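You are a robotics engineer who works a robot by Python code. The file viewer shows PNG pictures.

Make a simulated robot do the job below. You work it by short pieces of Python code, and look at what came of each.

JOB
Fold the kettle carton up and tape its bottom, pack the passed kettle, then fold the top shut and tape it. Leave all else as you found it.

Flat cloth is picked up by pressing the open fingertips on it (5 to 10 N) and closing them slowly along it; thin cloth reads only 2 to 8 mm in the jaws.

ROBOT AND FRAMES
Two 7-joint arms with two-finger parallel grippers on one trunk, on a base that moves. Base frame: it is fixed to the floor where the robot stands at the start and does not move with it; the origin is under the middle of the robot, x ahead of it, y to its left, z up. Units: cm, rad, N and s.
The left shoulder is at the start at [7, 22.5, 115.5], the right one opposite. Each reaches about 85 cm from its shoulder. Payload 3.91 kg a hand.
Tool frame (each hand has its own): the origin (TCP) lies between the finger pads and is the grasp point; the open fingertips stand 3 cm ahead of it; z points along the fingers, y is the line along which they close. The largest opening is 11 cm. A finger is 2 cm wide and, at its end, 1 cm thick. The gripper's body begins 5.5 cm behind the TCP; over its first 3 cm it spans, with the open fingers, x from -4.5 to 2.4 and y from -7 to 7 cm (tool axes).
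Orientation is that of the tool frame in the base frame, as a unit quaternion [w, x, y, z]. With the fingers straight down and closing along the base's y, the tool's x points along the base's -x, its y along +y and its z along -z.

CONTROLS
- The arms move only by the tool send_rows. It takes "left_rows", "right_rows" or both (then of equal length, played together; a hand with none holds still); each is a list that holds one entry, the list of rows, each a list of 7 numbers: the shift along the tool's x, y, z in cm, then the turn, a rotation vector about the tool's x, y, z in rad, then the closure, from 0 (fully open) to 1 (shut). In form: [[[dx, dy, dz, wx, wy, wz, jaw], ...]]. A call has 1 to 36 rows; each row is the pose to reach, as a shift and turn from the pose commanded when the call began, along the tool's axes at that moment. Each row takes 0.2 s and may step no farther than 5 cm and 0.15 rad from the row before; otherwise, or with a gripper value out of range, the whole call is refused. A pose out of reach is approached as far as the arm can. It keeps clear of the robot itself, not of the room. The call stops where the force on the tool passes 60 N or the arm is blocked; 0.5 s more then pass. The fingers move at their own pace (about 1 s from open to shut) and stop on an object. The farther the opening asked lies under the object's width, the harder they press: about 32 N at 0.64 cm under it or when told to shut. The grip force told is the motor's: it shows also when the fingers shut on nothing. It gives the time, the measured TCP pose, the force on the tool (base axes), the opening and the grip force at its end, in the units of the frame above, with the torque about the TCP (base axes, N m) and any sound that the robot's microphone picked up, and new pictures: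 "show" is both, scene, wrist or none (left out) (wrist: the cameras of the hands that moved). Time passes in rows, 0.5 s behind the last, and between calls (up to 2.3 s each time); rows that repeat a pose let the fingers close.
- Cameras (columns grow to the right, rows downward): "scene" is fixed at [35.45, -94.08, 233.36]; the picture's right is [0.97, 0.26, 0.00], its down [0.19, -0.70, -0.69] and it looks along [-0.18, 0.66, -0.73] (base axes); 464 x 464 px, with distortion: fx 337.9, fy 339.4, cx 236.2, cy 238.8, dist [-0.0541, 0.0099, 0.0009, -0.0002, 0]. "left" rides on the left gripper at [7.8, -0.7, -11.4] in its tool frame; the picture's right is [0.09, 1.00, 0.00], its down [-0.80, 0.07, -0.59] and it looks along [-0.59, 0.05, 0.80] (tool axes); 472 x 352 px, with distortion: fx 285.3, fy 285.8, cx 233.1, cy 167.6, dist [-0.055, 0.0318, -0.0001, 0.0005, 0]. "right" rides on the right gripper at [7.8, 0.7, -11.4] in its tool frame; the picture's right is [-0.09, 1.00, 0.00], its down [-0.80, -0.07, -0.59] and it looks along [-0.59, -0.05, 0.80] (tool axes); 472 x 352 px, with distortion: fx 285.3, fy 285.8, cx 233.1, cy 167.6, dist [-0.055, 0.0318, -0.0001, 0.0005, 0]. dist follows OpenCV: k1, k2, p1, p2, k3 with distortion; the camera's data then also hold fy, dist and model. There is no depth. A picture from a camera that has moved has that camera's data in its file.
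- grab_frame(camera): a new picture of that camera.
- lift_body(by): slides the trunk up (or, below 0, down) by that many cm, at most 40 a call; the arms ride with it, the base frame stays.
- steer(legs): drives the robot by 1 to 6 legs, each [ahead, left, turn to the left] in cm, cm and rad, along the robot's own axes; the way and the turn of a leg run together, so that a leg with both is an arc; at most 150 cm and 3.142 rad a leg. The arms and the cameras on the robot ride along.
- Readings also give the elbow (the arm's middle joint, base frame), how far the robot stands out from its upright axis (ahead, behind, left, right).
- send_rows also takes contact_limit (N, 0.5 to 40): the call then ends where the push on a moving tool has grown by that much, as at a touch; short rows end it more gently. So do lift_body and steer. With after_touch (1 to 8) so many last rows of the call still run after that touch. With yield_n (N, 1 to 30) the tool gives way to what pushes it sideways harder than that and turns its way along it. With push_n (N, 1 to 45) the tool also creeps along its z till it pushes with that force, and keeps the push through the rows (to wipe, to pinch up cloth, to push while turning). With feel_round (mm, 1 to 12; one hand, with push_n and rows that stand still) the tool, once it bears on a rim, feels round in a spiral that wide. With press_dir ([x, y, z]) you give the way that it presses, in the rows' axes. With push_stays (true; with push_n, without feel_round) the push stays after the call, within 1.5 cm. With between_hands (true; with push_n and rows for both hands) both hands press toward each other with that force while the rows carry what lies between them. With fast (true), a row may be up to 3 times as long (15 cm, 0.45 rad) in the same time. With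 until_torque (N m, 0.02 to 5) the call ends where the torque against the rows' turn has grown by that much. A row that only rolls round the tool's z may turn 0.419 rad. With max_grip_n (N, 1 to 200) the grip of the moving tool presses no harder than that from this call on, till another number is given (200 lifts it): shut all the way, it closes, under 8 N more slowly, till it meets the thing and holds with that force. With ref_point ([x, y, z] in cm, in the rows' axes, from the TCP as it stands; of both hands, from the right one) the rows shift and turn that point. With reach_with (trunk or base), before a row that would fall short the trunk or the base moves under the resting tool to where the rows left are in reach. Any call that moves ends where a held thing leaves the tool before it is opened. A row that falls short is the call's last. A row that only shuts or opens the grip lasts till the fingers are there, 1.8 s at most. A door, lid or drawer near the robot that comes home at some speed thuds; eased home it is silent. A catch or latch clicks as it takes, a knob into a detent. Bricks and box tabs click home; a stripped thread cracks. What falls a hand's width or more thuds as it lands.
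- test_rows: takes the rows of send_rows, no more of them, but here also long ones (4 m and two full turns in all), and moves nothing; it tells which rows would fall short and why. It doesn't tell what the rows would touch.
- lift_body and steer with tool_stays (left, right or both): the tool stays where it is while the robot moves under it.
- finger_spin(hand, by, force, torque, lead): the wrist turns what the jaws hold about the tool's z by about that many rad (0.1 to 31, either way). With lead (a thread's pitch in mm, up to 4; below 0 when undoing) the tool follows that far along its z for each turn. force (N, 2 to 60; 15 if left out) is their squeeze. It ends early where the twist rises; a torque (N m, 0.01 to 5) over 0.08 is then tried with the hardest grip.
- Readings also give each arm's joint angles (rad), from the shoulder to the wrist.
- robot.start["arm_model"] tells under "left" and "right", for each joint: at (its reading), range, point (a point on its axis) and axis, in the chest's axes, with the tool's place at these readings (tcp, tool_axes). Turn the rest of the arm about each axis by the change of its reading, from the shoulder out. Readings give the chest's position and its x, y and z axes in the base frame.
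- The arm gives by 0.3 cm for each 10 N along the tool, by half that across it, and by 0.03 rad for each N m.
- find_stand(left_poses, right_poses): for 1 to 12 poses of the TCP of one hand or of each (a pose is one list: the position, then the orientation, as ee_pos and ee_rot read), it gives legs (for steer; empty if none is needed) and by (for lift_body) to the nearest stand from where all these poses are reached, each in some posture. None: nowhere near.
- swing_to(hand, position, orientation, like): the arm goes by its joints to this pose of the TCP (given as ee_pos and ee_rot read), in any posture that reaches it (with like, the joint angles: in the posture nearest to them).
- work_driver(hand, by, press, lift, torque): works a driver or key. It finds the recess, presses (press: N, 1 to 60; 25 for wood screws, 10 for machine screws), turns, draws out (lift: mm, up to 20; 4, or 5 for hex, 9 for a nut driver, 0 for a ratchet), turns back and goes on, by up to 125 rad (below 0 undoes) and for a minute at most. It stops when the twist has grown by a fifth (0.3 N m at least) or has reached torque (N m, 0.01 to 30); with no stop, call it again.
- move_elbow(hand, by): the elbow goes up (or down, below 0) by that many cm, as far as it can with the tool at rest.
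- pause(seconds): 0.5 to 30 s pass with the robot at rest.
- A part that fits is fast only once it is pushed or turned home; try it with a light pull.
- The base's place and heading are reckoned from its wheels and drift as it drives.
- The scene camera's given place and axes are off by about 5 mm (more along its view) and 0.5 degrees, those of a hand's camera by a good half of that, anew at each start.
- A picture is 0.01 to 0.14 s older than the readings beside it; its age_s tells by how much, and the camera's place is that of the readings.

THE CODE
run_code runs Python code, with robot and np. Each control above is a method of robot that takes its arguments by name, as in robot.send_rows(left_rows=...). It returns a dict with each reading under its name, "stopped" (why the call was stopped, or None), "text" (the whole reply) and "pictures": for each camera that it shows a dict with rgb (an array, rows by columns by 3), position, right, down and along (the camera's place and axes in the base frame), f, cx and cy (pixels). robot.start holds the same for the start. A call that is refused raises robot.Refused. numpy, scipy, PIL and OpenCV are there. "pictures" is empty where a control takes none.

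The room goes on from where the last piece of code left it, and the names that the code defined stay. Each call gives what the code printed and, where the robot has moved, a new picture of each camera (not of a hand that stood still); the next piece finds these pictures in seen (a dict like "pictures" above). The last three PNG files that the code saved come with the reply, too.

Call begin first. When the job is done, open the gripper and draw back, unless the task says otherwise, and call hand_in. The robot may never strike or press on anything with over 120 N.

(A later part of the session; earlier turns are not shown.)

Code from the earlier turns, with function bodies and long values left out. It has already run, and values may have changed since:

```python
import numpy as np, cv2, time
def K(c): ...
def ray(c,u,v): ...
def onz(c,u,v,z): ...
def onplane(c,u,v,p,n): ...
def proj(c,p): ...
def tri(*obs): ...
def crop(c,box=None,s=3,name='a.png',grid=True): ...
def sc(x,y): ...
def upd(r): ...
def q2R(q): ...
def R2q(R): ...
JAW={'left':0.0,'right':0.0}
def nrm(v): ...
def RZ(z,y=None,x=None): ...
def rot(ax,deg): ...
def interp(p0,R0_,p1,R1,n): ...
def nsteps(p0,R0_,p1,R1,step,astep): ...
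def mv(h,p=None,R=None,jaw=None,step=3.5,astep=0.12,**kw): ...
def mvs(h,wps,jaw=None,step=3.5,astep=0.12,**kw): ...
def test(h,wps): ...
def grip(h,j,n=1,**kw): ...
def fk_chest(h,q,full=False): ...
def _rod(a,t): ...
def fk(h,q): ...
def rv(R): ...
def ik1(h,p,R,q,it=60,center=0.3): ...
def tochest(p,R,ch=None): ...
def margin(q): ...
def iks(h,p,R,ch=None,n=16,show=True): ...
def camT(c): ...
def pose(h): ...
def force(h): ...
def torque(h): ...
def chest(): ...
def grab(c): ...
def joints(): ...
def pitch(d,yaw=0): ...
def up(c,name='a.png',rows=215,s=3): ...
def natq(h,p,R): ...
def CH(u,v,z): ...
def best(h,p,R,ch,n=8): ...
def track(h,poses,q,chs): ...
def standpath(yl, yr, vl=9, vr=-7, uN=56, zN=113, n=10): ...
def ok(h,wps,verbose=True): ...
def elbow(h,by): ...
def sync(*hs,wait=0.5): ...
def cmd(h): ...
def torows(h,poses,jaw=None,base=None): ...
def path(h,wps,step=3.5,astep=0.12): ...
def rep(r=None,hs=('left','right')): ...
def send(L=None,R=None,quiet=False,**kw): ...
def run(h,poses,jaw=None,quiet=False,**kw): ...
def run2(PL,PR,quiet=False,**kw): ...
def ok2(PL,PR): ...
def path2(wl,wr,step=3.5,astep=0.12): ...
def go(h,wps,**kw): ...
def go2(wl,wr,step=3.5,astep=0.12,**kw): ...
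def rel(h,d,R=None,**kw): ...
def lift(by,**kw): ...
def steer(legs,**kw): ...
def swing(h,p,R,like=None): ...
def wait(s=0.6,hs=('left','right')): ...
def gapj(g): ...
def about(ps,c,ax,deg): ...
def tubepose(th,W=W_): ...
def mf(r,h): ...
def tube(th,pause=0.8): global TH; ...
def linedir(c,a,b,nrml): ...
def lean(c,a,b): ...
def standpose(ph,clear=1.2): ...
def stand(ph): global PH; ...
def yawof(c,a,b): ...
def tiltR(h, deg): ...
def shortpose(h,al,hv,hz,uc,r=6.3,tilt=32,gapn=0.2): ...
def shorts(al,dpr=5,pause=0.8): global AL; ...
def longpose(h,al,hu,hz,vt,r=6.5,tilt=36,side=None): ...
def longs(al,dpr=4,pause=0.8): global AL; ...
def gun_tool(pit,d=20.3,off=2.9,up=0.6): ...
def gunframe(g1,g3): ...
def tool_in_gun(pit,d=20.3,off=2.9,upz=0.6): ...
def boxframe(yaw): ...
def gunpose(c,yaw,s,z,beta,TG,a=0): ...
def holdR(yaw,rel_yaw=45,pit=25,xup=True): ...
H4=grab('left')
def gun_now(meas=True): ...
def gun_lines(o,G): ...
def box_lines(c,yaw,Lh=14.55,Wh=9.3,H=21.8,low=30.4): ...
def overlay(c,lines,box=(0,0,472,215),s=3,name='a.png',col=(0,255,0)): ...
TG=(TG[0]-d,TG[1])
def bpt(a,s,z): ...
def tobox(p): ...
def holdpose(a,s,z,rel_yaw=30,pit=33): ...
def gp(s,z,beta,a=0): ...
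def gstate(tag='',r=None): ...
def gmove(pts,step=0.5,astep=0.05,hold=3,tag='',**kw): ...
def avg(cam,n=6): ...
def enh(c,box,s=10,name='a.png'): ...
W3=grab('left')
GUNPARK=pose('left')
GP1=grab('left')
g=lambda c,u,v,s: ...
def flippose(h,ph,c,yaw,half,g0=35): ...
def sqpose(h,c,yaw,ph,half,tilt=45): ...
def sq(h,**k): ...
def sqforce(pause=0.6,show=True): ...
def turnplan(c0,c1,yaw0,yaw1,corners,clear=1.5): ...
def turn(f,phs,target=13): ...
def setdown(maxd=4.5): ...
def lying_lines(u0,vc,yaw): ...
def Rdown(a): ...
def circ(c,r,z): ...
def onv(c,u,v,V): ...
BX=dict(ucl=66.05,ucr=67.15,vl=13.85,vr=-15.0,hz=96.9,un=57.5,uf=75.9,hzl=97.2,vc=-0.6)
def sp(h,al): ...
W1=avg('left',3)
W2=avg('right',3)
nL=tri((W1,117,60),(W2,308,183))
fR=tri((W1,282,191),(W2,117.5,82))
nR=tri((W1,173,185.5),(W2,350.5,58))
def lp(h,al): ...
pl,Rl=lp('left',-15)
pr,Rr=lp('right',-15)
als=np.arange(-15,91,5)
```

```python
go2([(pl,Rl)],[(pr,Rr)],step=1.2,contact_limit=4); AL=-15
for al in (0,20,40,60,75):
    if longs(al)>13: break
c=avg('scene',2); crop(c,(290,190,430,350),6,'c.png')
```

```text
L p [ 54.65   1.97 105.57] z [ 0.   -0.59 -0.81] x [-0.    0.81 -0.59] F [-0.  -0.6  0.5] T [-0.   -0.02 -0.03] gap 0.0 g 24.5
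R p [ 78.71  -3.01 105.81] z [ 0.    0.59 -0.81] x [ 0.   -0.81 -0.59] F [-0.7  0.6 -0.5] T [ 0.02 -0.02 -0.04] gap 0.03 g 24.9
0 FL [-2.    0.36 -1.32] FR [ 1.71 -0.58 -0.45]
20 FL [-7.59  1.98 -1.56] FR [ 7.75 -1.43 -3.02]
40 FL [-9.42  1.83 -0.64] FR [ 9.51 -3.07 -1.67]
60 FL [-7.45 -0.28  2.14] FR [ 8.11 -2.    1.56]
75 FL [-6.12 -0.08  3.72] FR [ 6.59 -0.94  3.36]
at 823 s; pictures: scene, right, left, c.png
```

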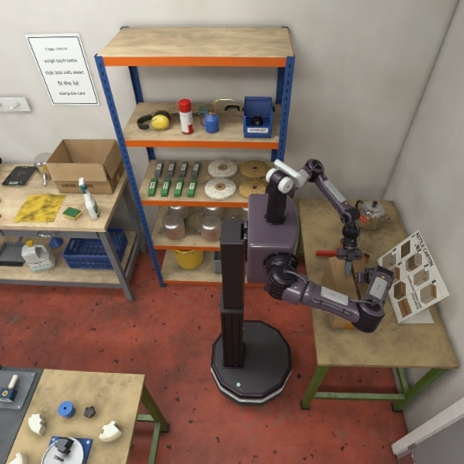

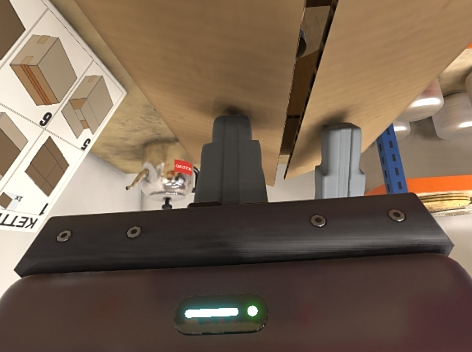

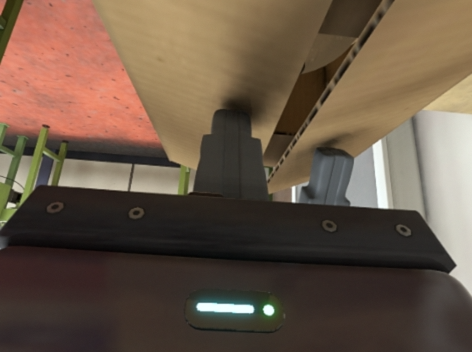

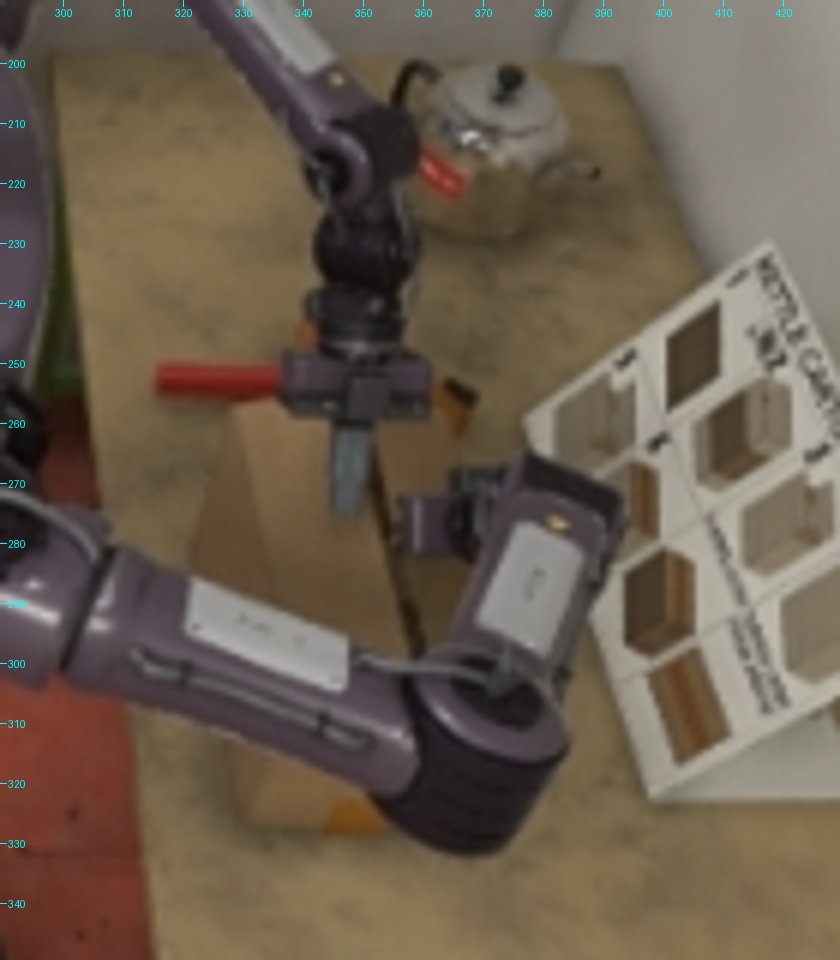

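```python
for al in (82,86,89,91,93,95):
    if longs(al,dpr=2)>11: break
rep(); print(AL)
C1=grab('left'); C2=grab('right')
```

```text
82 FL [-4.4  -0.08  3.77] FR [ 5.17 -1.58  3.82]
86 FL [-2.07  1.29  4.26] FR [ 3.97 -2.22  3.91]
89 FL [-2.73 -0.38  3.94] FR [3.06 0.5  3.47]
91 FL [-1.32 -0.09  3.9 ] FR [ 2.57 -1.11  3.98]
93 FL [-1.67  0.23  6.29] FR [ 2.32 -0.72  4.11]
95 FL [-2.31  0.85  9.39] FR [ 1.89 -1.23  4.57]
L p [ 64.19   2.   100.35] z [ 0.01 -0.59 -0.81] x [-0.    0.81 -0.59] F [-2.4  0.1  8.9] T [-0.09  0.07  0.01] gap 0.0 g 24.0
R p [ 69.44  -2.88 100.32] z [ 0.    0.59 -0.81] x [ 0.   -0.81 -0.59] F [ 2.1 -2.1  4.6] T [ 0.04 -0.08 -0.01] gap 0.03 g 24.7
95
at 832 s; pictures: scene, right, left
```

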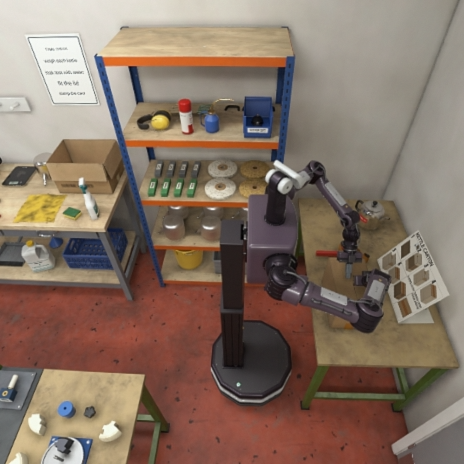

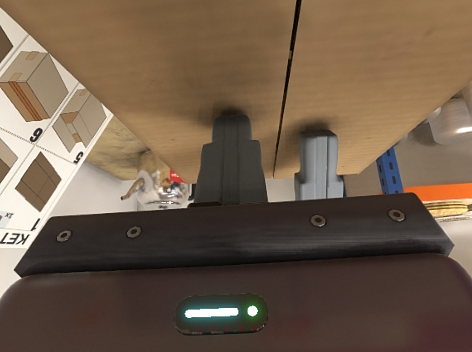

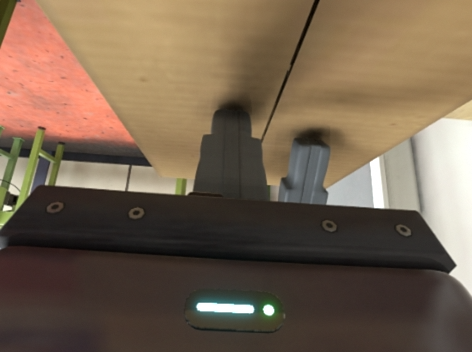

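```python
for i in range(3):
    rel('right',(0,0,-0.15),quiet=True); r=upd(robot.pause(seconds=0.8)); print(mf(r,'left'),mf(r,'right'),pose('right')[0])
    if mf(r,'right')[2]>8: break
r=wait(3)
C1=avg('left',3); C2=avg('right',3); crop(C1,(100,0,420,215),3,'a.png'); crop(C2,(100,0,420,215),3,'b.png')
```

```text
[-1.69  1.11  8.68] [ 1.19 -2.39  8.92] [ 69.44  -2.88 100.3 ]
L p [ 64.19   2.   100.35] z [ 0.01 -0.59 -0.81] x [-0.    0.81 -0.59] F [-1.7  2.1  9. ] T [-0.09  0.08  0.03] gap 0.0 g 24.4
R p [ 69.45  -2.88 100.3 ] z [ 0.01  0.6  -0.8 ] x [ 0.01 -0.8  -0.6 ] F [ 1.6 -1.6  9.2] T [ 0.04 -0.04  0.  ] gap 0.03 g 24.5
  extra {'left_mean force': [-1.78, 0.57, 8.81], 'right_mean force': [1.73, -1.95, 8.93]}
at 836 s; pictures: scene, a.png, b.png
```

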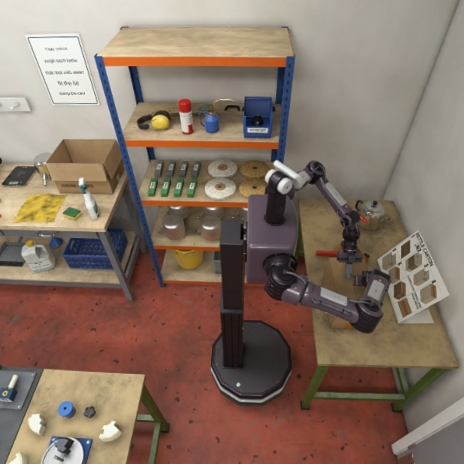

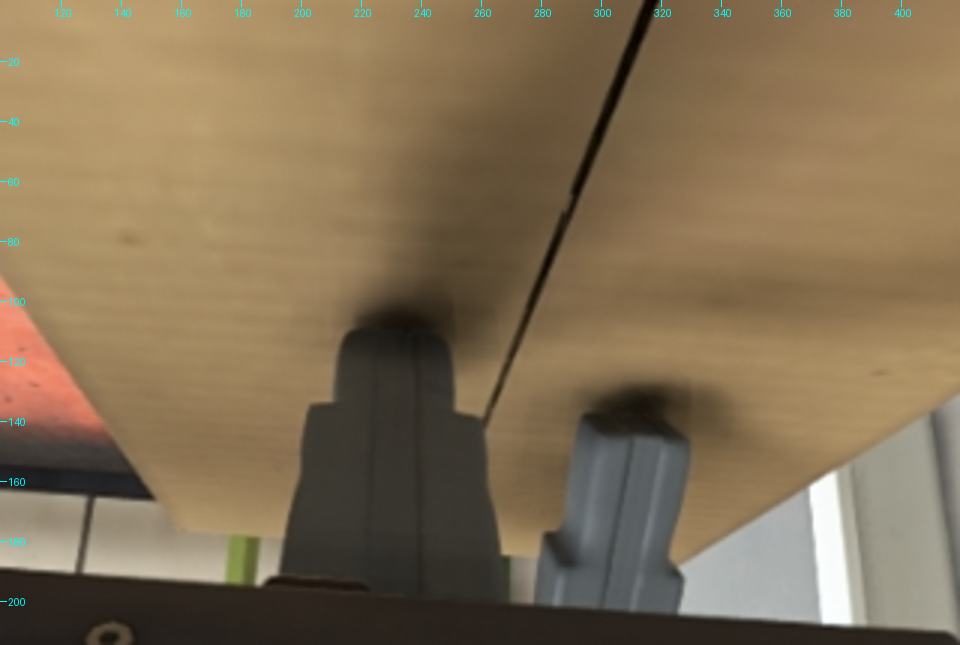

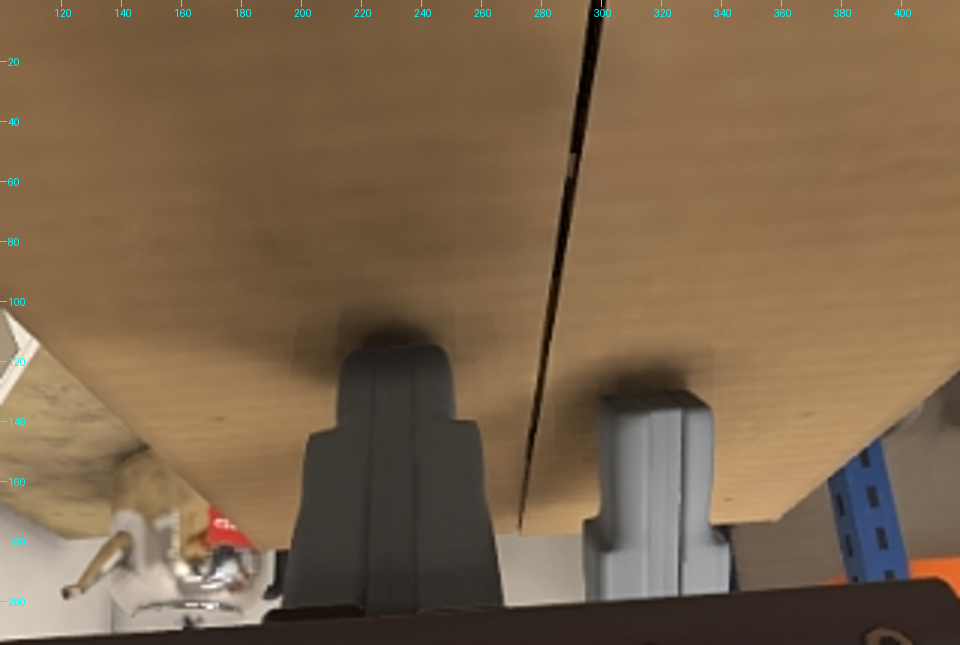

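```python
for z in (97.3,97.6):
    print(z,'L',onz(C1,315.5,0,z),onz(C1,261.5,140,z),'corner',onz(C1,159,176,z),'edge',onz(C1,100,91,z),onz(C1,419,129,z))
    print(z,'R',onz(C2,298.5,0,z),onz(C2,273,176,z),'corners',onz(C2,186,182.5,z),onz(C2,358,173,z))
for al in (85,72,55): longs(al,dpr=5,pause=0.6)
go2([((65,18,114),tiltR('left',30))],[((68,-19,114),tiltR('right',30))],step=2.5); joints()
JAW['left']=gapj(10.5); JAW['right']=gapj(9)
send(L=[[0,0,0,0,0,0,JAW['left']]]*6,R=[[0,0,0,0,0,0,JAW['right']]]*6)
W1=avg('left',3); W2=avg('right',3)
crop(W1,(80,0,400,215),3,'a.png'); crop(W2,(80,0,400,215),3,'b.png')
```

```text
97.3 L [66.1   8.34 97.3 ] [66.33 -2.92 97.3 ] corner [ 57.44 -14.3   97.3 ] edge [57.14  1.83 97.3 ] [75.27  0.54 97.3 ]
97.3 R [66.65 -8.91 97.3 ] [66.11 12.71 97.3 ] corners [75.38 13.21 97.3 ] [57.03 13.64 97.3 ]
97.6 L [66.    8.59 97.6 ] [66.22 -2.23 97.6 ] corner [ 57.67 -13.17  97.6 ] edge [57.38  2.33 97.6 ] [74.81  1.1  97.6 ]
97.6 R [66.72 -9.19 97.6 ] [66.21 11.59 97.6 ] corners [75.12 12.07 97.6 ] [57.48 12.48 97.6 ]
85 FL [ 0.65 -0.45  2.69] FR [-0.43  0.29  2.02]
72 FL [-0.65  0.18  0.41] FR [ 0.7  -0.25  0.85]
55 FL [-0.02  0.06 -0.17] FR [-0.37  0.09 -0.09]
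L p [ 64.79  18.2  113.79] z [ 0.   -0.5  -0.87] x [-0.    0.87 -0.5 ] F [0.3 0.1 0.3] T [ 0.01  0.01 -0.02] gap 0.0 g 24.9
R p [ 67.96 -18.82 114.27] z [ 0.    0.5  -0.86] x [-0.   -0.86 -0.5 ] F [ 0.6  0.5 -0.3] T [-0.02 -0.01 -0.01] gap 0.03 g 25.0
left [ 1.84  1.24 -1.89  1.81 -1.19  0.5   0.65] elbow [ 37.  41. 140.]
right [ 1.8   0.86 -1.85  1.83 -0.96  0.39  1.08] elbow [ 47. -53. 141.]
base [19.08 -8.9 ] hd 0.4 chest [ 19.22  -8.72 137.08] [-86.8, 7.2]
L p [ 64.86  18.22 113.61] z [ 0.   -0.5  -0.87] x [-0.    0.86 -0.5 ] F [-0.1 -0.3 -0.2] T [-0.02 -0.01 -0.01] gap 10.48 g 0.0
R p [ 67.99 -18.93 114.24] z [-0.    0.5  -0.87] x [-0.   -0.87 -0.5 ] F [-0.5  0.   0.6] T [ 0.01 -0.   -0.01] gap 8.93 g 0.0
  extra {'left_mean force': [0.02, 0.15, -0.05], 'right_mean force': [-0.12, -0.05, 0.03]}
at 846 s; pictures: scene, right, left, a.png, b.png
```

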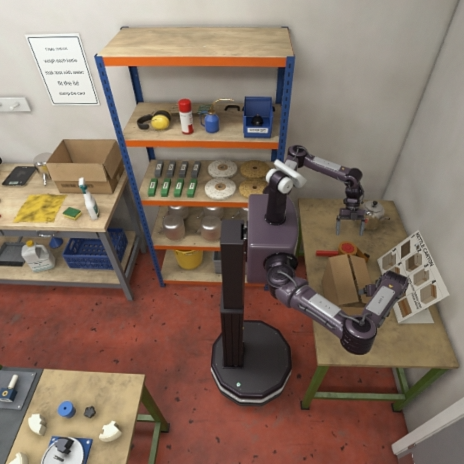

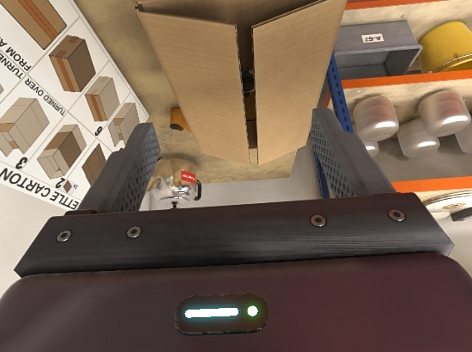

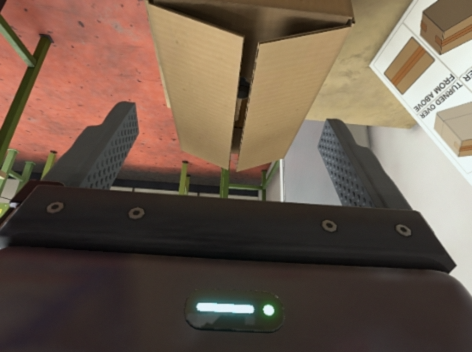

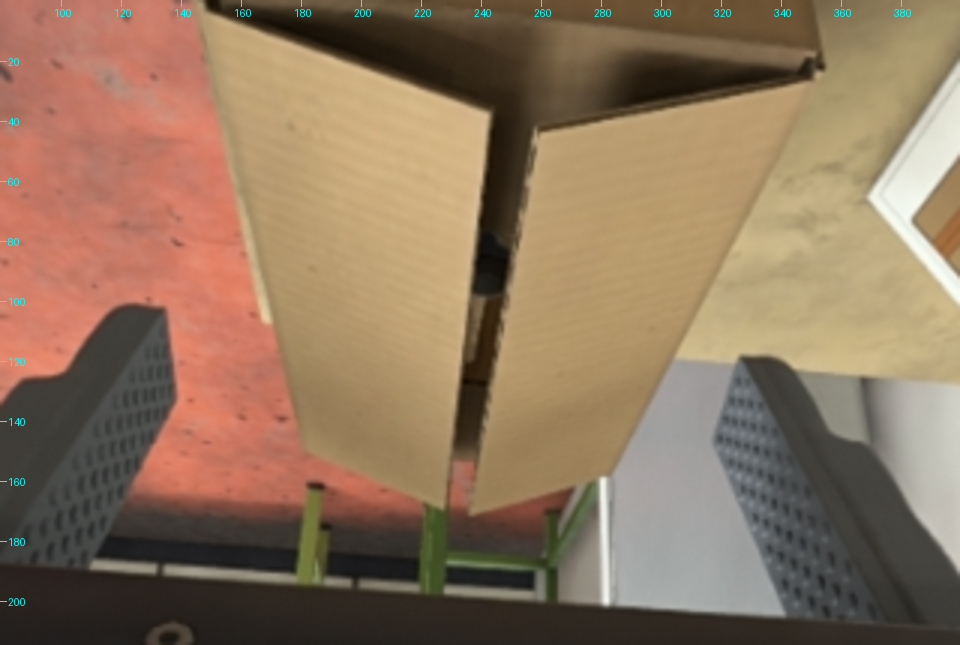

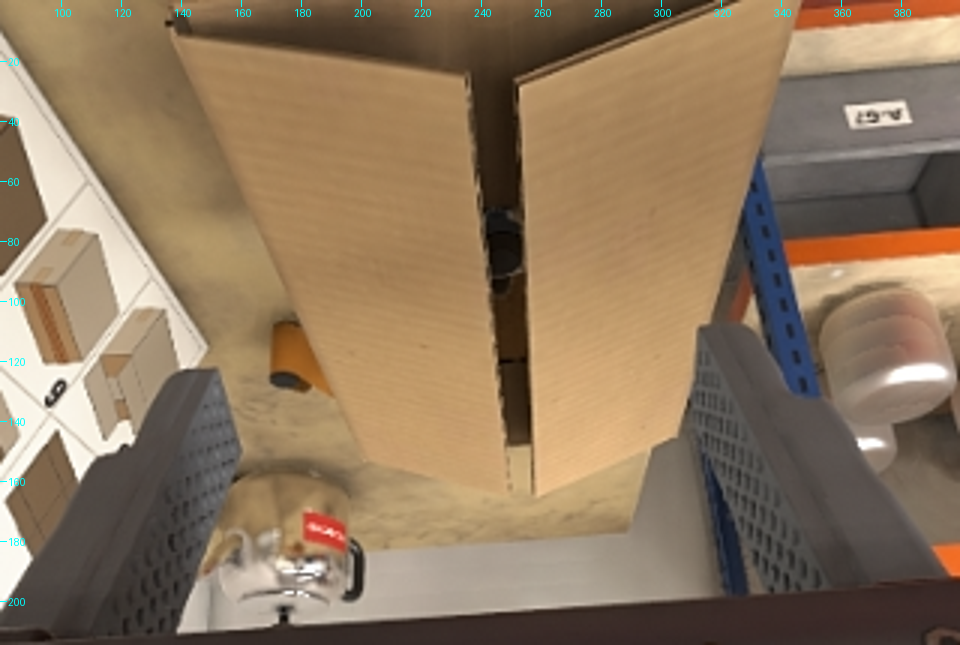

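```python
P={}
for n,a,b in [('nL',(148,4),(305,145.5)),('fL',(351,26),(201,153)),('fR',(283,158),(137,11)),('tnL',(243,37.5),(258,164.5)),('tfL',(258.5,43),(249,164)),('tnR',(228,168.5),(252.5,28)),('tfR',(236,171),(235,25.5))]:
    P[n],e=tri((W1,*a),(W2,*b)); print(n,P[n],e)
print('nR',onz(W1,181,150,97.45))
mL=(P['tnL']+P['tfL'])/2; mR=(P['tnR']+P['tfR'])/2; print(mL,mR,(mL+mR)/2,np.degrees(np.arctan2(-(mL-mR)[0],(mL-mR)[1])))
print(ok('left',[(GUNPARK[0]-12*GUNPARK[1][:,2]+[0,0,10],GUNPARK[1]),(GUNPARK[0]-5*GUNPARK[1][:,2],GUNPARK[1]),GUNPARK]))
```

```text
nL [57.08 13.41 97.23] [0.04, 0.04]
fL [75.3  13.18 97.18] [0.07, 0.07]
fR [ 75.83 -14.99  97.2 ] [0.16, 0.16]
tnL [ 65.49  13.36 100.17] [0.07, 0.07]
tfL [ 66.94  12.9  100.14] [0.15, 0.15]
tnR [ 65.97 -14.44 100.2 ] [0.11, 0.11]
tfR [ 67.4  -14.98 100.34] [0.1, 0.1]
nR [ 57.5  -14.2   97.45]
[ 66.22  13.13 100.16] [ 66.69 -14.71 100.27] [ 66.45  -0.79 100.21] 0.9677175731357299
True
at 846 s; pictures: scene
```

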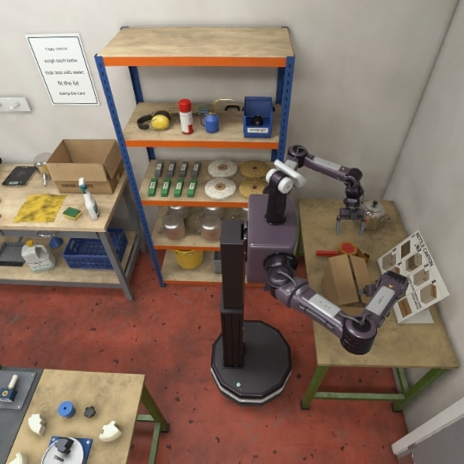

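```python
bc=np.array([66.45,-0.75,97.4]); by=1.0
pg,Rg=GUNPARK
go('right',[((62,-28,116),tiltR('right',35))])
go('left',[((62,30,108),pitch(15,0)@rot([0,0,1],20))]); joints()
go('left',[(pg-12*Rg[:,2]+[0,0,4],Rg)]); joints()
G=Rg@TG[1].T; o=pg-G@TG[0]
c=avg('left',3); overlay(c,gun_lines(o,G),(100,0,400,215),3,'a.png')
```

```text
R p [ 61.9  -28.28 116.07] z [ 0.    0.57 -0.82] x [ 0.   -0.82 -0.57] F [-0.9 -0.3  1. ] T [ 0.03 -0.05 -0.01] gap 8.93 g 0.1
L p [ 61.86  30.09 108.15] z [ 0.26 -0.   -0.97] x [-0.91  0.34 -0.24] F [ 0.3  0.1 -0.6] T [-0.01 -0.02 -0.04] gap 10.48 g 0.0
left [ 1.71  1.48 -1.84  2.01 -1.21 -0.17  1.72] elbow [ 30.  44. 138.]
right [ 1.85  1.27 -1.86  2.04 -1.05  0.48  0.9 ] elbow [ 37. -59. 140.]
base [19.08 -8.9 ] hd 0.4 chest [ 19.13  -8.81 137.62] [-86.8, 7.2]
L p [57.41 32.07 92.54] z [ 0.65  0.   -0.76] x [-0.76 -0.   -0.65] F [0.3 0.3 0.8] T [-0.01 -0.01 -0.02] gap 10.48 g 0.0
left [ 1.24  1.59 -2.27  1.97  0.17 -0.38  1.49] elbow [ 26.  44. 136.]
right [ 1.89  1.26 -1.9   2.04 -1.04  0.49  0.91] elbow [ 37. -59. 140.]
base [19.08 -8.9 ] hd 0.4 chest [ 19.12  -8.9  137.1 ] [-86.8, 7.2]
at 852 s; pictures: scene, right, left, a.png
```

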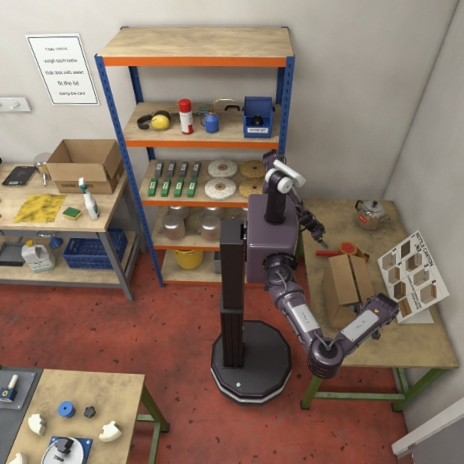

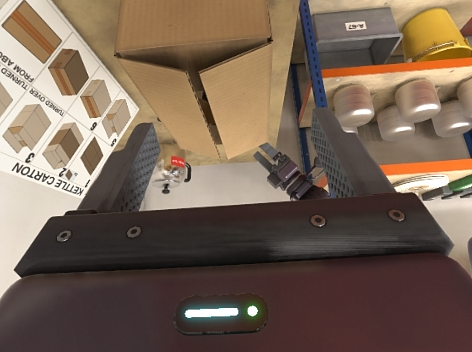

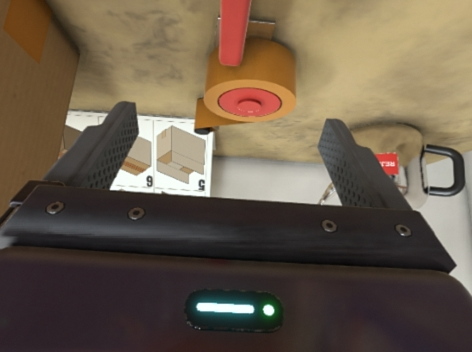

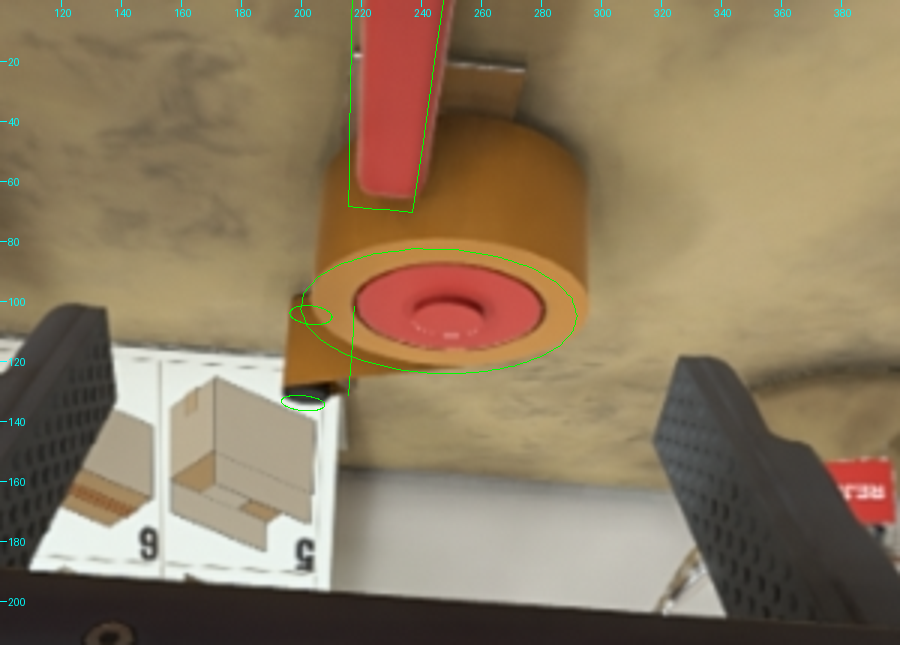

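```python
pics={k:v for k,v in globals().items() if isinstance(v,dict) and 'rgb' in v and 'position' in v}
for k,v in pics.items(): print(k,v['rgb'].shape[:2],np.round(v['position'],1),np.round(v['along'],2))
grip('left',gapj(4.5))
go('left',[(pg-5*Rg[:,2]+[0,0.3,0],Rg)],step=2); joints()
c=avg('left',3); overlay(c,gun_lines(o,G),(100,0,400,215),3,'a.png')
```

```text
k (352, 472) [ 47.7  45.8 130.2] [ 0.71  0.06 -0.7 ]
S0 (464, 464) [ 13.5 -99.6 233.4] [-0.02  0.69 -0.73]
L0 (352, 472) [ 41.5  33.9 112.8] [ 0.59 -0.08 -0.8 ]
R0 (352, 472) [ 36.8  -0.1 116.3] [ 0.57 -0.18 -0.8 ]
c (352, 472) [44.  31.4 96.3] [ 0.97  0.06 -0.23]
B1 (352, 472) [ 62.8  12.  113.6] [ 0.93  0.07 -0.36]
KL1 (352, 472) [ 49.3  39.3 118.4] [ 0.66  0.06 -0.75]
G1 (352, 472) [ 43.7  -8.7 116.1] [ 0.58 -0.13 -0.8 ]
KL2 (352, 472) [ 49.1  55.6 133.4] [ 0.63  0.21 -0.75]
G2 (352, 472) [ 54.7   8.  131. ] [ 0.59  0.   -0.8 ]
S1 (464, 464) [ 13.5 -99.6 233.4] [-0.02  0.69 -0.73]
G3 (352, 472) [ 64.4 -17.5 108.1] [ 0.7  -0.06 -0.71]
G4 (352, 472) [ 70.2 -21.7  98.6] [ 0.81 -0.04 -0.58]
G5 (352, 472) [ 60.7 -21.1 107.9] [ 0.55 -0.06 -0.83]
S2 (464, 464) [ 13.5 -99.6 233.4] [-0.02  0.69 -0.73]
KL3 (352, 472) [ 47.7  45.8 130.2] [ 0.71  0.06 -0.7 ]
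G6 (352, 472) [ 52.4 -33.8 113.6] [ 0.72 -0.05 -0.69]
E1 (352, 472) [25.3 15.4 78.4] [ 1.    0.05 -0.02]
E2 (352, 472) [27.3  5.4 78.5] [ 1.    0.05 -0.07]
E3 (352, 472) [30.5  9.3 92. ] [ 0.91  0.06 -0.4 ]
A1 (352, 472) [ 54.1  40.6 119.9] [ 0.05 -0.97 -0.24]
A2 (352, 472) [ 64.8 -24.1 126. ] [ 0.05  0.94 -0.34]
A0 (352, 472) [33.  23.1 75.3] [ 0.37 -0.93  0.05]
S (464, 464) [ 13.5 -99.6 233.4] [-0.02  0.69 -0.73]
G7 (352, 472) [ 53.  -28.6 103.9] [ 0.72 -0.05 -0.69]
G8 (352, 472) [ 62.3 -27.5 103.2] [ 0.7  -0.05 -0.72]
G9 (352, 472) [ 76.4 -42.1  97.4] [ 0.27  0.7  -0.66]
N1 (352, 472) [ 39.4 -15.5  87.6] [0.37 0.93 0.06]
H1 (352, 472) [ 48.5 -30.2 100. ] [ 0.85  0.08 -0.52]
H2 (352, 472) [ 52.7 -29.7  93.3] [ 0.91  0.12 -0.4 ]
H3 (352, 472) [ 56.7 -29.2  83.2] [ 0.96  0.13 -0.24]
H4 (352, 472) [ 56.7 -29.1  91.2] [ 0.96  0.13 -0.24]
V1 (352, 472) [ 36.6 -43.4 106.1] [0.37 0.93 0.05]
V2 (352, 472) [ 39.3 -26.4 123.4] [ 0.53  0.44 -0.72]
V3 (352, 472) [ 39.4 -26.4 123.4] [ 0.53  0.44 -0.72]
V4 (352, 472) [ 40.  -23.6 117.1] [ 0.69  0.2  -0.7 ]
V5 (352, 472) [ 40.5 -32.1 113.8] [ 0.6   0.44 -0.66]
V6 (352, 472) [ 60.    4.3 121.5] [ 0.32  0.2  -0.93]
V7 (352, 472) [ 60.2   4.4 122.9] [ 0.3   0.19 -0.93]
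V8 (352, 472) [ 52.6   4.9 121.4] [ 0.36  0.11 -0.93]
V9 (352, 472) [ 52.6   5.2 121.4] [ 0.36  0.11 -0.93]
W1 (352, 472) [ 64.1  30.6 119.6] [ 0.05 -0.92 -0.4 ]
W2 (352, 472) [ 67.3 -31.3 120.1] [ 0.05  0.91 -0.4 ]
W3 (352, 472) [ 66.5  43.5 127.7] [ 0.16 -0.7  -0.7 ]
GP1 (352, 472) [48.5 31.2 88. ] [ 0.97  0.06 -0.23]
W4 (352, 472) [ 62.   41.8 108.6] [ 0.05 -0.95 -0.32]
W5 (352, 472) [ 64.1  39.9 118. ] [ 0.05 -0.95 -0.32]
W6 (352, 472) [ 54.6 -34.7 120.1] [ 0.22  0.34 -0.91]
X1 (352, 472) [ 65.2  26.9 125. ] [ 0.05 -0.88 -0.48]
X2 (352, 472) [ 65.3 -29.2 125. ] [ 0.05  0.88 -0.48]
Y0 (352, 472) [68.  31.8 98.4] [-0.04 -0.99 -0.16]
KA (352, 472) [ 59.3  61.3 128.7] [ 0.5  -0.32 -0.81]
KB (352, 472) [ 59.1  61.5 118.6] [ 0.5  -0.32 -0.81]
KD (352, 472) [ 58.5  63.5 110.6] [ 0.51 -0.3  -0.81]
KE (352, 472) [ 58.3  63.5 106.7] [ 0.51 -0.31 -0.81]
KF (352, 472) [ 58.4  63.8 106.9] [ 0.51 -0.31 -0.8 ]
KG (352, 472) [ 58.6  63.6 108.5] [ 0.51 -0.31 -0.81]
Y1 (352, 472) [ 65.2 -29.2 127.9] [ 0.05  0.88 -0.47]
Y2 (352, 472) [ 72.2 -30.  129.8] [ 0.05  0.88 -0.47]
Z1 (352, 472) [ 65.6 -44.5 127.4] [ 0.05  0.97 -0.23]
Z2 (352, 472) [ 65.6   7.8 129.2] [ 0.07 -0.59 -0.81]
C1 (352, 472) [ 63.4  14.9 105.1] [ 0.06 -0.95 -0.3 ]
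C2 (352, 472) [ 68.6 -16.1 105. ] [ 0.05  0.95 -0.29]
L p [57.39 32.03 92.52] z [ 0.64  0.   -0.77] x [-0.77 -0.   -0.64] F [ 0.2  0.2 -0.9] T [ 0.    0.   -0.01] gap 4.5 g 0.0
  extra {'left_mean force': [0.06, 0.2, -0.1], 'right_mean force': [0.12, -0.01, -0.07]}
L p [61.82 32.22 83.58] z [ 0.64  0.   -0.77] x [-0.77 -0.   -0.64] F [ 1.1 -0.5  0.2] T [-0.01  0.01  0.01] gap 4.5 g 0.0
left [ 0.93  1.23 -2.1   1.58  0.28 -0.34  1.65] elbow [ 34.  42. 129.]
right [ 1.89  1.26 -1.9   2.04 -1.04  0.48  0.91] elbow [ 37. -59. 140.]
base [19.08 -8.9 ] hd 0.4 chest [ 19.21  -8.84 137.14] [-86.8, 7.2]
at 855 s; pictures: scene, left, a.png
```

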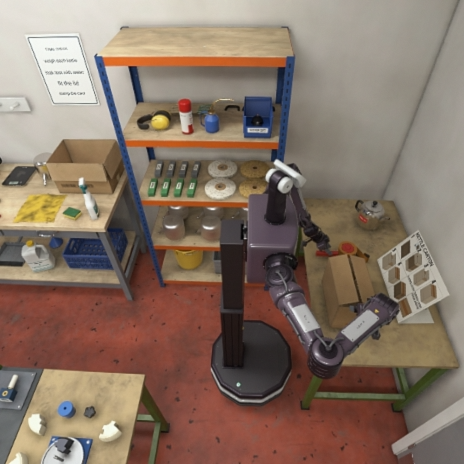

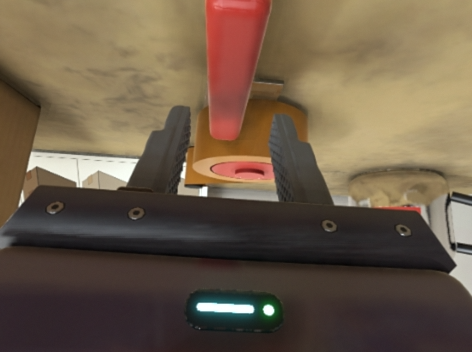

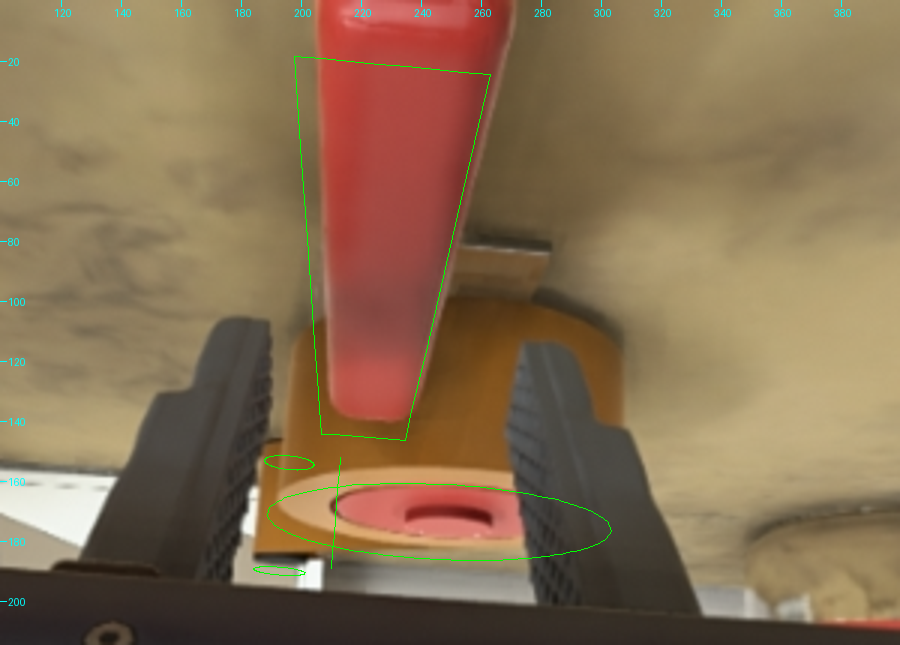

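```python
def inhand(c):
    # gun model fixed in the camera frame
    p,R=pose('left'); o,G=gun_now(); cc=grab('left'); d=dict(cc); d['rgb']=c['rgb']; return d,gun_lines(o,G)
d,L=inhand(H4); overlay(d,L,(130,0,350,215),4,'a.png')
d,L=inhand(W3); overlay(d,L,(130,0,350,215),4,'b.png')
overlay(GP1,gun_lines(o,G),(100,0,400,215),3,'c.png')
```

```text
at 855 s; pictures: a.png, b.png, c.png
```

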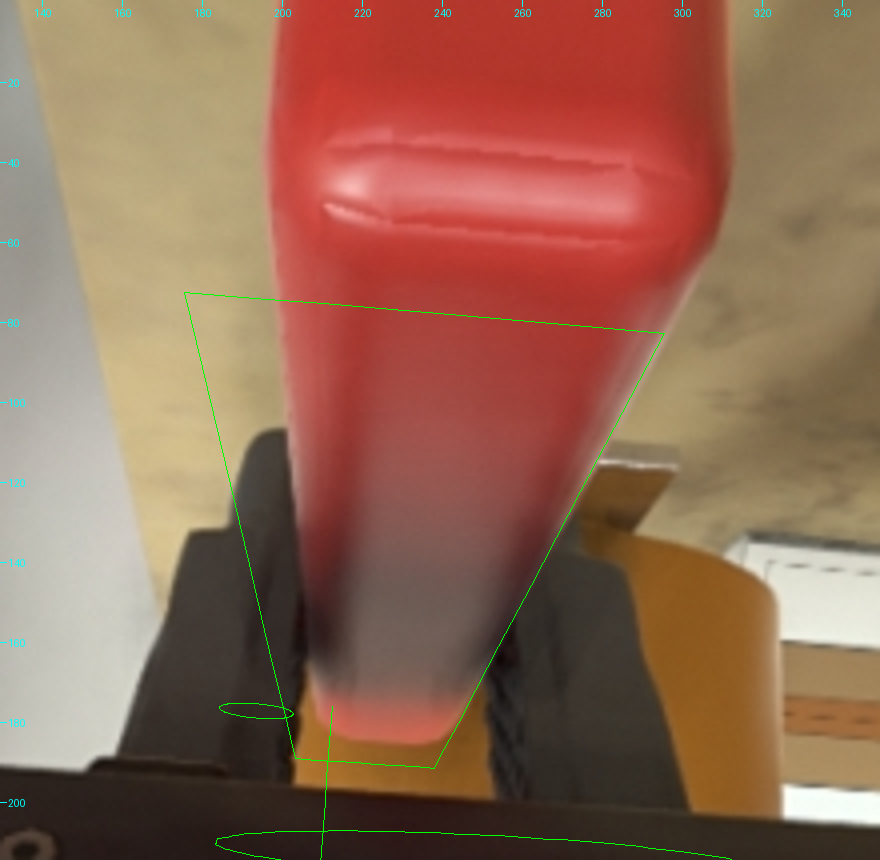

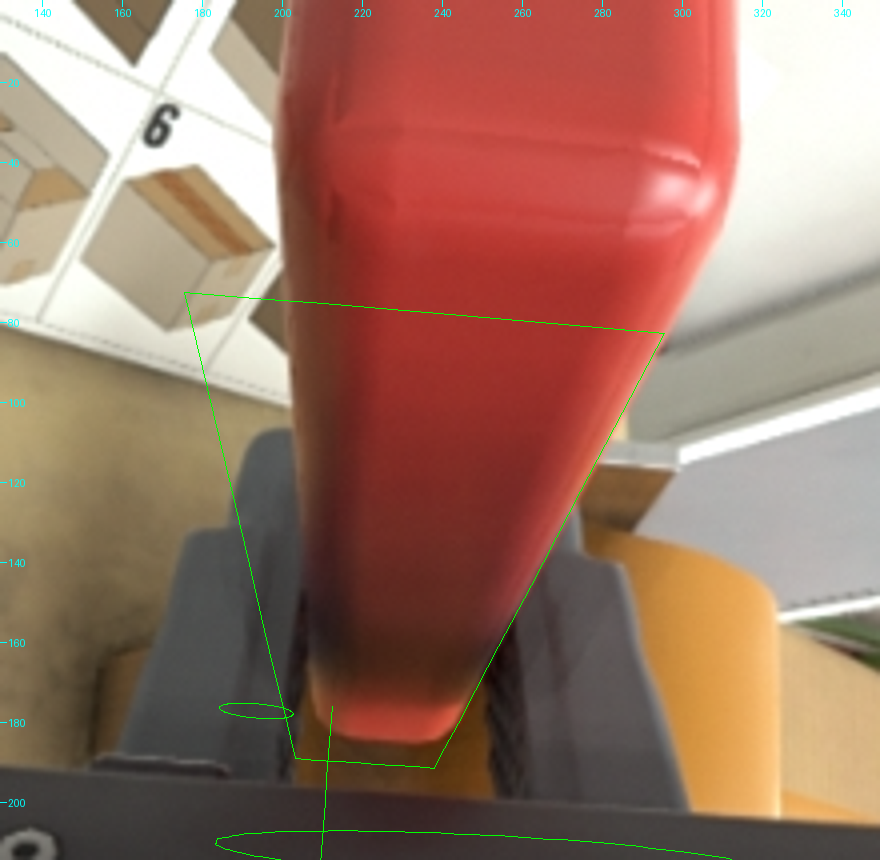

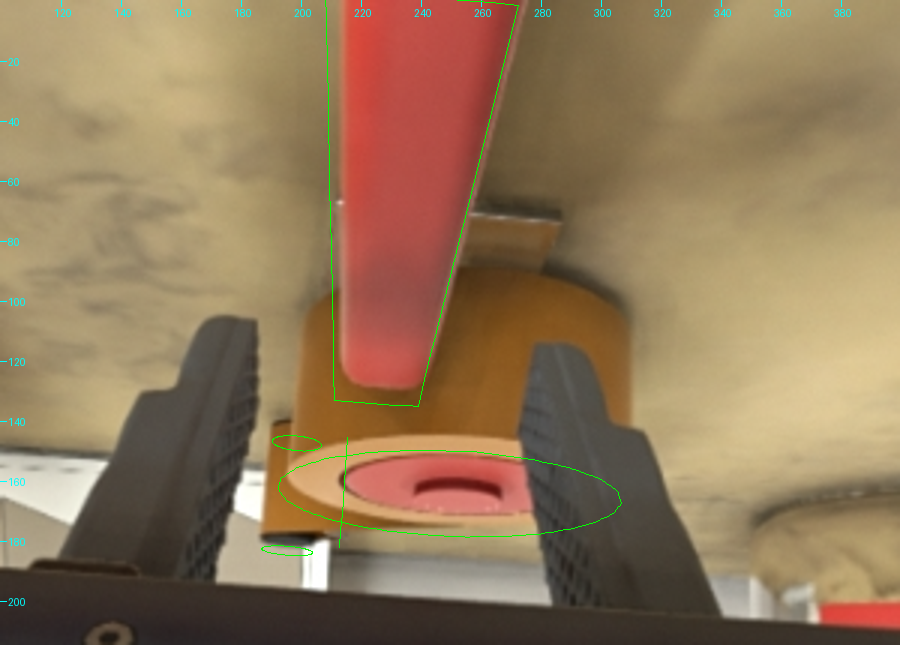

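```python
r=go('left',[(pg+[0,0.15,0],Rg)],step=0.8,contact_limit=4)
grip('left',gapj(2.8),2); r=grip('left',1,4); r=wait(0.8,('left',))
c=avg('left',3); overlay(c,gun_lines(*gun_now()),(130,0,350,215),4,'a.png')
```

```text
L p [64.96 32.12 79.55] z [ 0.64  0.   -0.77] x [-0.77 -0.   -0.64] F [-0.1 -0.3  0.1] T [-0.01  0.   -0.02] gap 4.5 g 0.1
L p [64.95 32.14 79.56] z [ 0.64  0.   -0.77] x [-0.77 -0.   -0.64] F [ 0.  -0.3  0.3] T [ 0.01 -0.03  0.  ] gap 2.82 g 0.0
  extra {'left_mean force': [-0.01, 0.1, 0.14], 'right_mean force': [-0.05, 0.21, -0.16]}
L p [64.94 32.12 79.58] z [ 0.64 -0.   -0.77] x [-0.77 -0.   -0.64] F [ 1.  -1.3  0.4] T [-0.16 -0.08 -0.13] gap 2.22 g 32.3
  extra {'left_mean force': [0.0, -0.42, -0.09], 'right_mean force': [-0.24, -0.1, -0.02]}
L p [64.92 32.15 79.58] z [ 0.64 -0.   -0.77] x [-0.77 -0.   -0.64] F [ 0.3 -0.7  0.6] T [-0.19 -0.06 -0.12] gap 2.22 g 31.6
  extra {'left_mean force': [0.22, -1.18, 0.18], 'right_mean force': [0.02, -0.02, -0.22]}
at 861 s; pictures: scene, left, a.png
```

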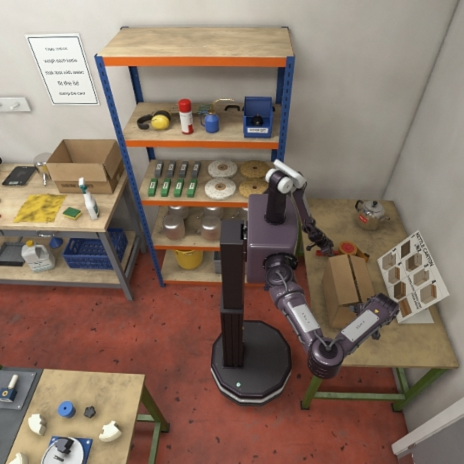

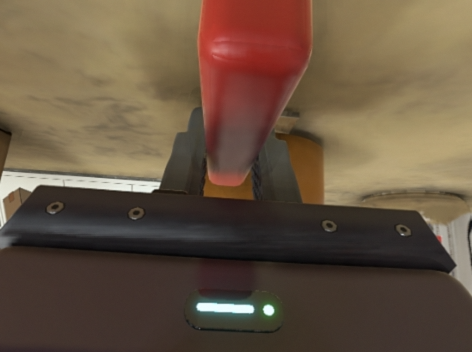

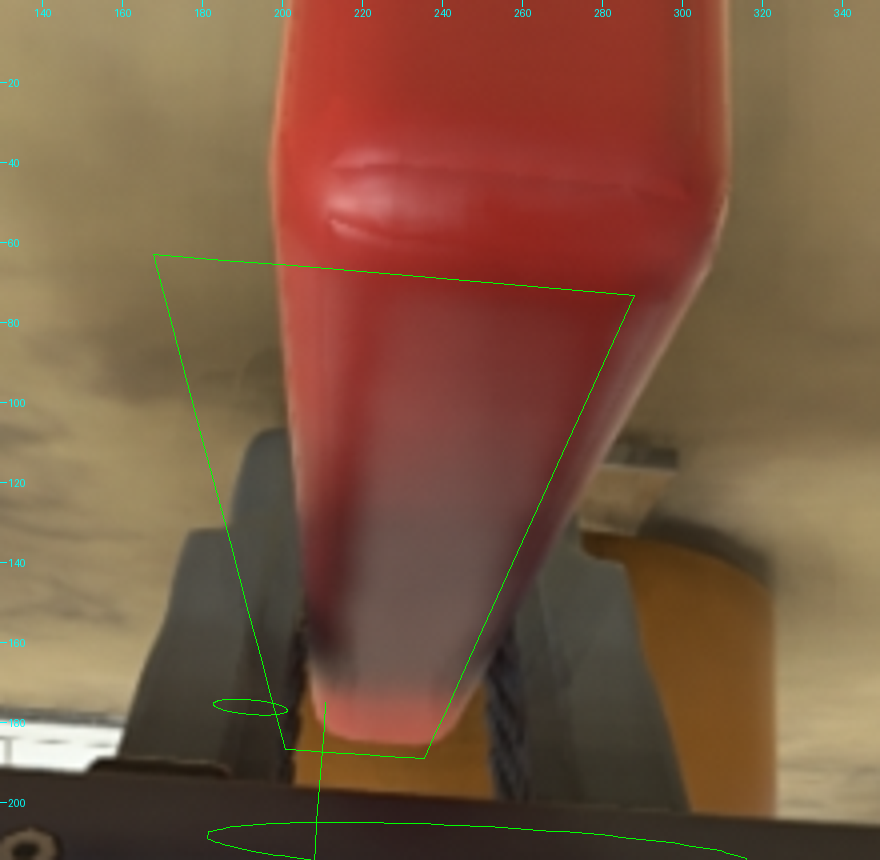

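```python
r=rel('left',(0,0,3),step=0.8); r=wait(0.8,('left',))
go('left',[((66,32,100),pitch(42,0)),((68,31,119),pitch(45,0))],step=2.5); joints()
TP=[(-19,-4,-8),(-15,-6,-8),(-15.05,0,-8),(-13,1.05,-8),(-6.5,1,0),(5,1,10),(13.5,1,22),(15,0.5,45),(15.4,-2,60),(15.3,-6,72),(15.3,-5.5,41),(23,-5,45)]
for s in TP: print(s,gp(*s)[0])
for (bu,bv,cz,hd) in [(19,-9,134,0),(11,-9,134,0),(12.6,-17.5,134,7.5),(12,-15,134,0),(11,-9,140,0)]:
    ch=(np.array([bu,bv,cz],float),rot([0,0,1],hd))
    o=iks('left',*gp(*TP[0]),ch,n=20,show=False)
    print((bu,bv,cz,hd))
    for m,q,e in o[:3]:
        ms,els,qs=track('left',[gp(*s) for s in TP],q,ch); print('   ',q.round(1),ms.round(2),'elbow vmax',els[:,1].max().round(0))
```

```text
L p [64.86 32.26 82.72] z [ 0.64  0.   -0.77] x [-0.77 -0.   -0.64] F [ 0.2 -0.4 -4.6] T [-0.07  0.36  0.01] gap 2.22 g 32.2
L p [64.88 32.26 82.71] z [ 0.64  0.   -0.77] x [-0.77 -0.   -0.64] F [ 0.3  0.1 -3.2] T [-0.1   0.37  0.03] gap 2.22 g 32.1
  extra {'left_mean force': [-0.26, 0.34, -4.11], 'right_mean force': [-0.09, 0.15, -0.13]}
L p [ 67.97  31.08 118.89] z [ 0.7   0.01 -0.71] x [-0.71 -0.01 -0.7 ] F [-2.1  1.1 -6.4] T [-0.13  0.34  0.03] gap 2.22 g 32.2
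left [ 1.29  1.71 -1.24  2.18 -0.89 -0.27  1.96] elbow [ 23.  44. 137.]
right [ 1.91  1.26 -1.89  2.04 -1.06  0.5   0.92] elbow [ 36. -59. 139.]
base [19.08 -8.9 ] hd 0.4 chest [ 19.24  -8.85 136.12] [-85.6, 8.4]
(-19, -4, -8) [ 66.33 -26.11 112.75]
(-15, -6, -8) [ 66.26 -22.11 110.75]
(-15.05, 0, -8) [ 66.27 -22.16 116.75]
(-13, 1.05, -8) [ 66.23 -20.11 117.8 ]
(-6.5, 1, 0) [ 66.07 -10.86 118.44]
(5, 1, 10) [ 65.81   4.18 118.76]
(13.5, 1, 22) [ 65.58  16.91 118.33]
(15, 0.5, 45) [ 65.43  25.86 114.62]
(15.4, -2, 60) [ 65.35  30.19 108.54]
(15.3, -6, 72) [ 65.31  32.49 101.02]
(15.3, -5.5, 41) [ 65.44  24.97 109.39]
(23, -5, 45) [ 65.29  33.86 109.12]
(19, -9, 134, 0)
    [ 1.  -0.1 -1.5  1.6  0.3 -1.8 -2.1] [  0.19   0.2    0.1    0.08   0.17   0.07 -31.8  -29.9  -34.5  -31.4  -26.8  -33.2 ] elbow vmax 25.0
    [ 0.9 -0.2 -1.2  1.6 -0.4 -1.8 -1.6] [  0.19   0.2    0.1    0.08   0.17   0.07 -32.1  -29.1  -34.5  -31.4  -26.8  -33.2 ] elbow vmax 25.0
(11, -9, 134, 0)
    [ 1.  -0.2 -1.3  1.3  0.3 -1.6 -2.2] [  0.22   0.35   0.29   0.26   0.33   0.34 -21.6   -6.2  -10.5   -6.5   -4.6   -8.3 ] elbow vmax 19.0
    [ 1.  -0.2 -1.2  1.3 -0.4 -1.6 -1.7] [  0.21   0.34   0.28   0.26   0.32   0.35 -21.7   -6.2  -10.5   -6.5   -4.6   -8.3 ] elbow vmax 19.0
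(12.6, -17.5, 134, 7.5)
    [ 0.9 -0.1 -1.3  1.6  0.2 -1.6 -2.2] [  0.34   0.41   0.31   0.29   0.39   0.1  -28.9   -6.7   -5.4    0.05  -3.    -1.8 ] elbow vmax 13.0
    [ 0.9 -0.1 -1.1  1.5 -0.5 -1.6 -1.7] [  0.32   0.41   0.3    0.28   0.39   0.07 -28.7   -6.7   -5.4    0.05  -3.    -1.8 ] elbow vmax 13.0
    [ 1.8 -0.3 -1.9  1.4 -1.3 -0.5 -0. ] [0.07 0.17 0.16 0.2  0.36 0.39 0.5  0.68 0.7  0.85 0.65 0.75] elbow vmax 35.0
(12, -15, 134, 0)
    [ 0.9  0.  -1.3  1.6  0.2 -1.7 -2.2] [  0.32   0.36   0.25   0.24   0.34   0.18 -22.8  -12.2  -12.4   -4.7   -9.3  -10.  ] elbow vmax 17.0
    [ 0.9 -0.  -1.1  1.5 -0.6 -1.7 -1.6] [  0.32   0.35   0.24   0.23   0.33   0.14 -21.8  -12.2  -12.4   -4.7   -9.3  -10.  ] elbow vmax 17.0
    [ 1.9 -0.3 -2.   1.4 -1.3 -0.4  0.1] [0.1  0.16 0.16 0.2  0.33 0.31 0.39 0.58 0.49 0.56 0.63 0.71] elbow vmax 37.0
(11, -9, 140, 0)
    [ 0.9 -0.2 -1.4  1.3  0.1 -1.5 -2. ] [  0.24   0.37   0.35   0.36   0.45   0.39 -33.1   -5.6   -7.     0.    -5.1   -4.3 ] elbow vmax 20.0
    [ 1.  -0.2 -1.3  1.2 -0.6 -1.5 -1.3] [0.22 0.35 0.32 0.35 0.45 0.41 0.15 0.31 0.41 0.46 0.64 0.59] elbow vmax 37.0
at 869 s; pictures: scene, left
```

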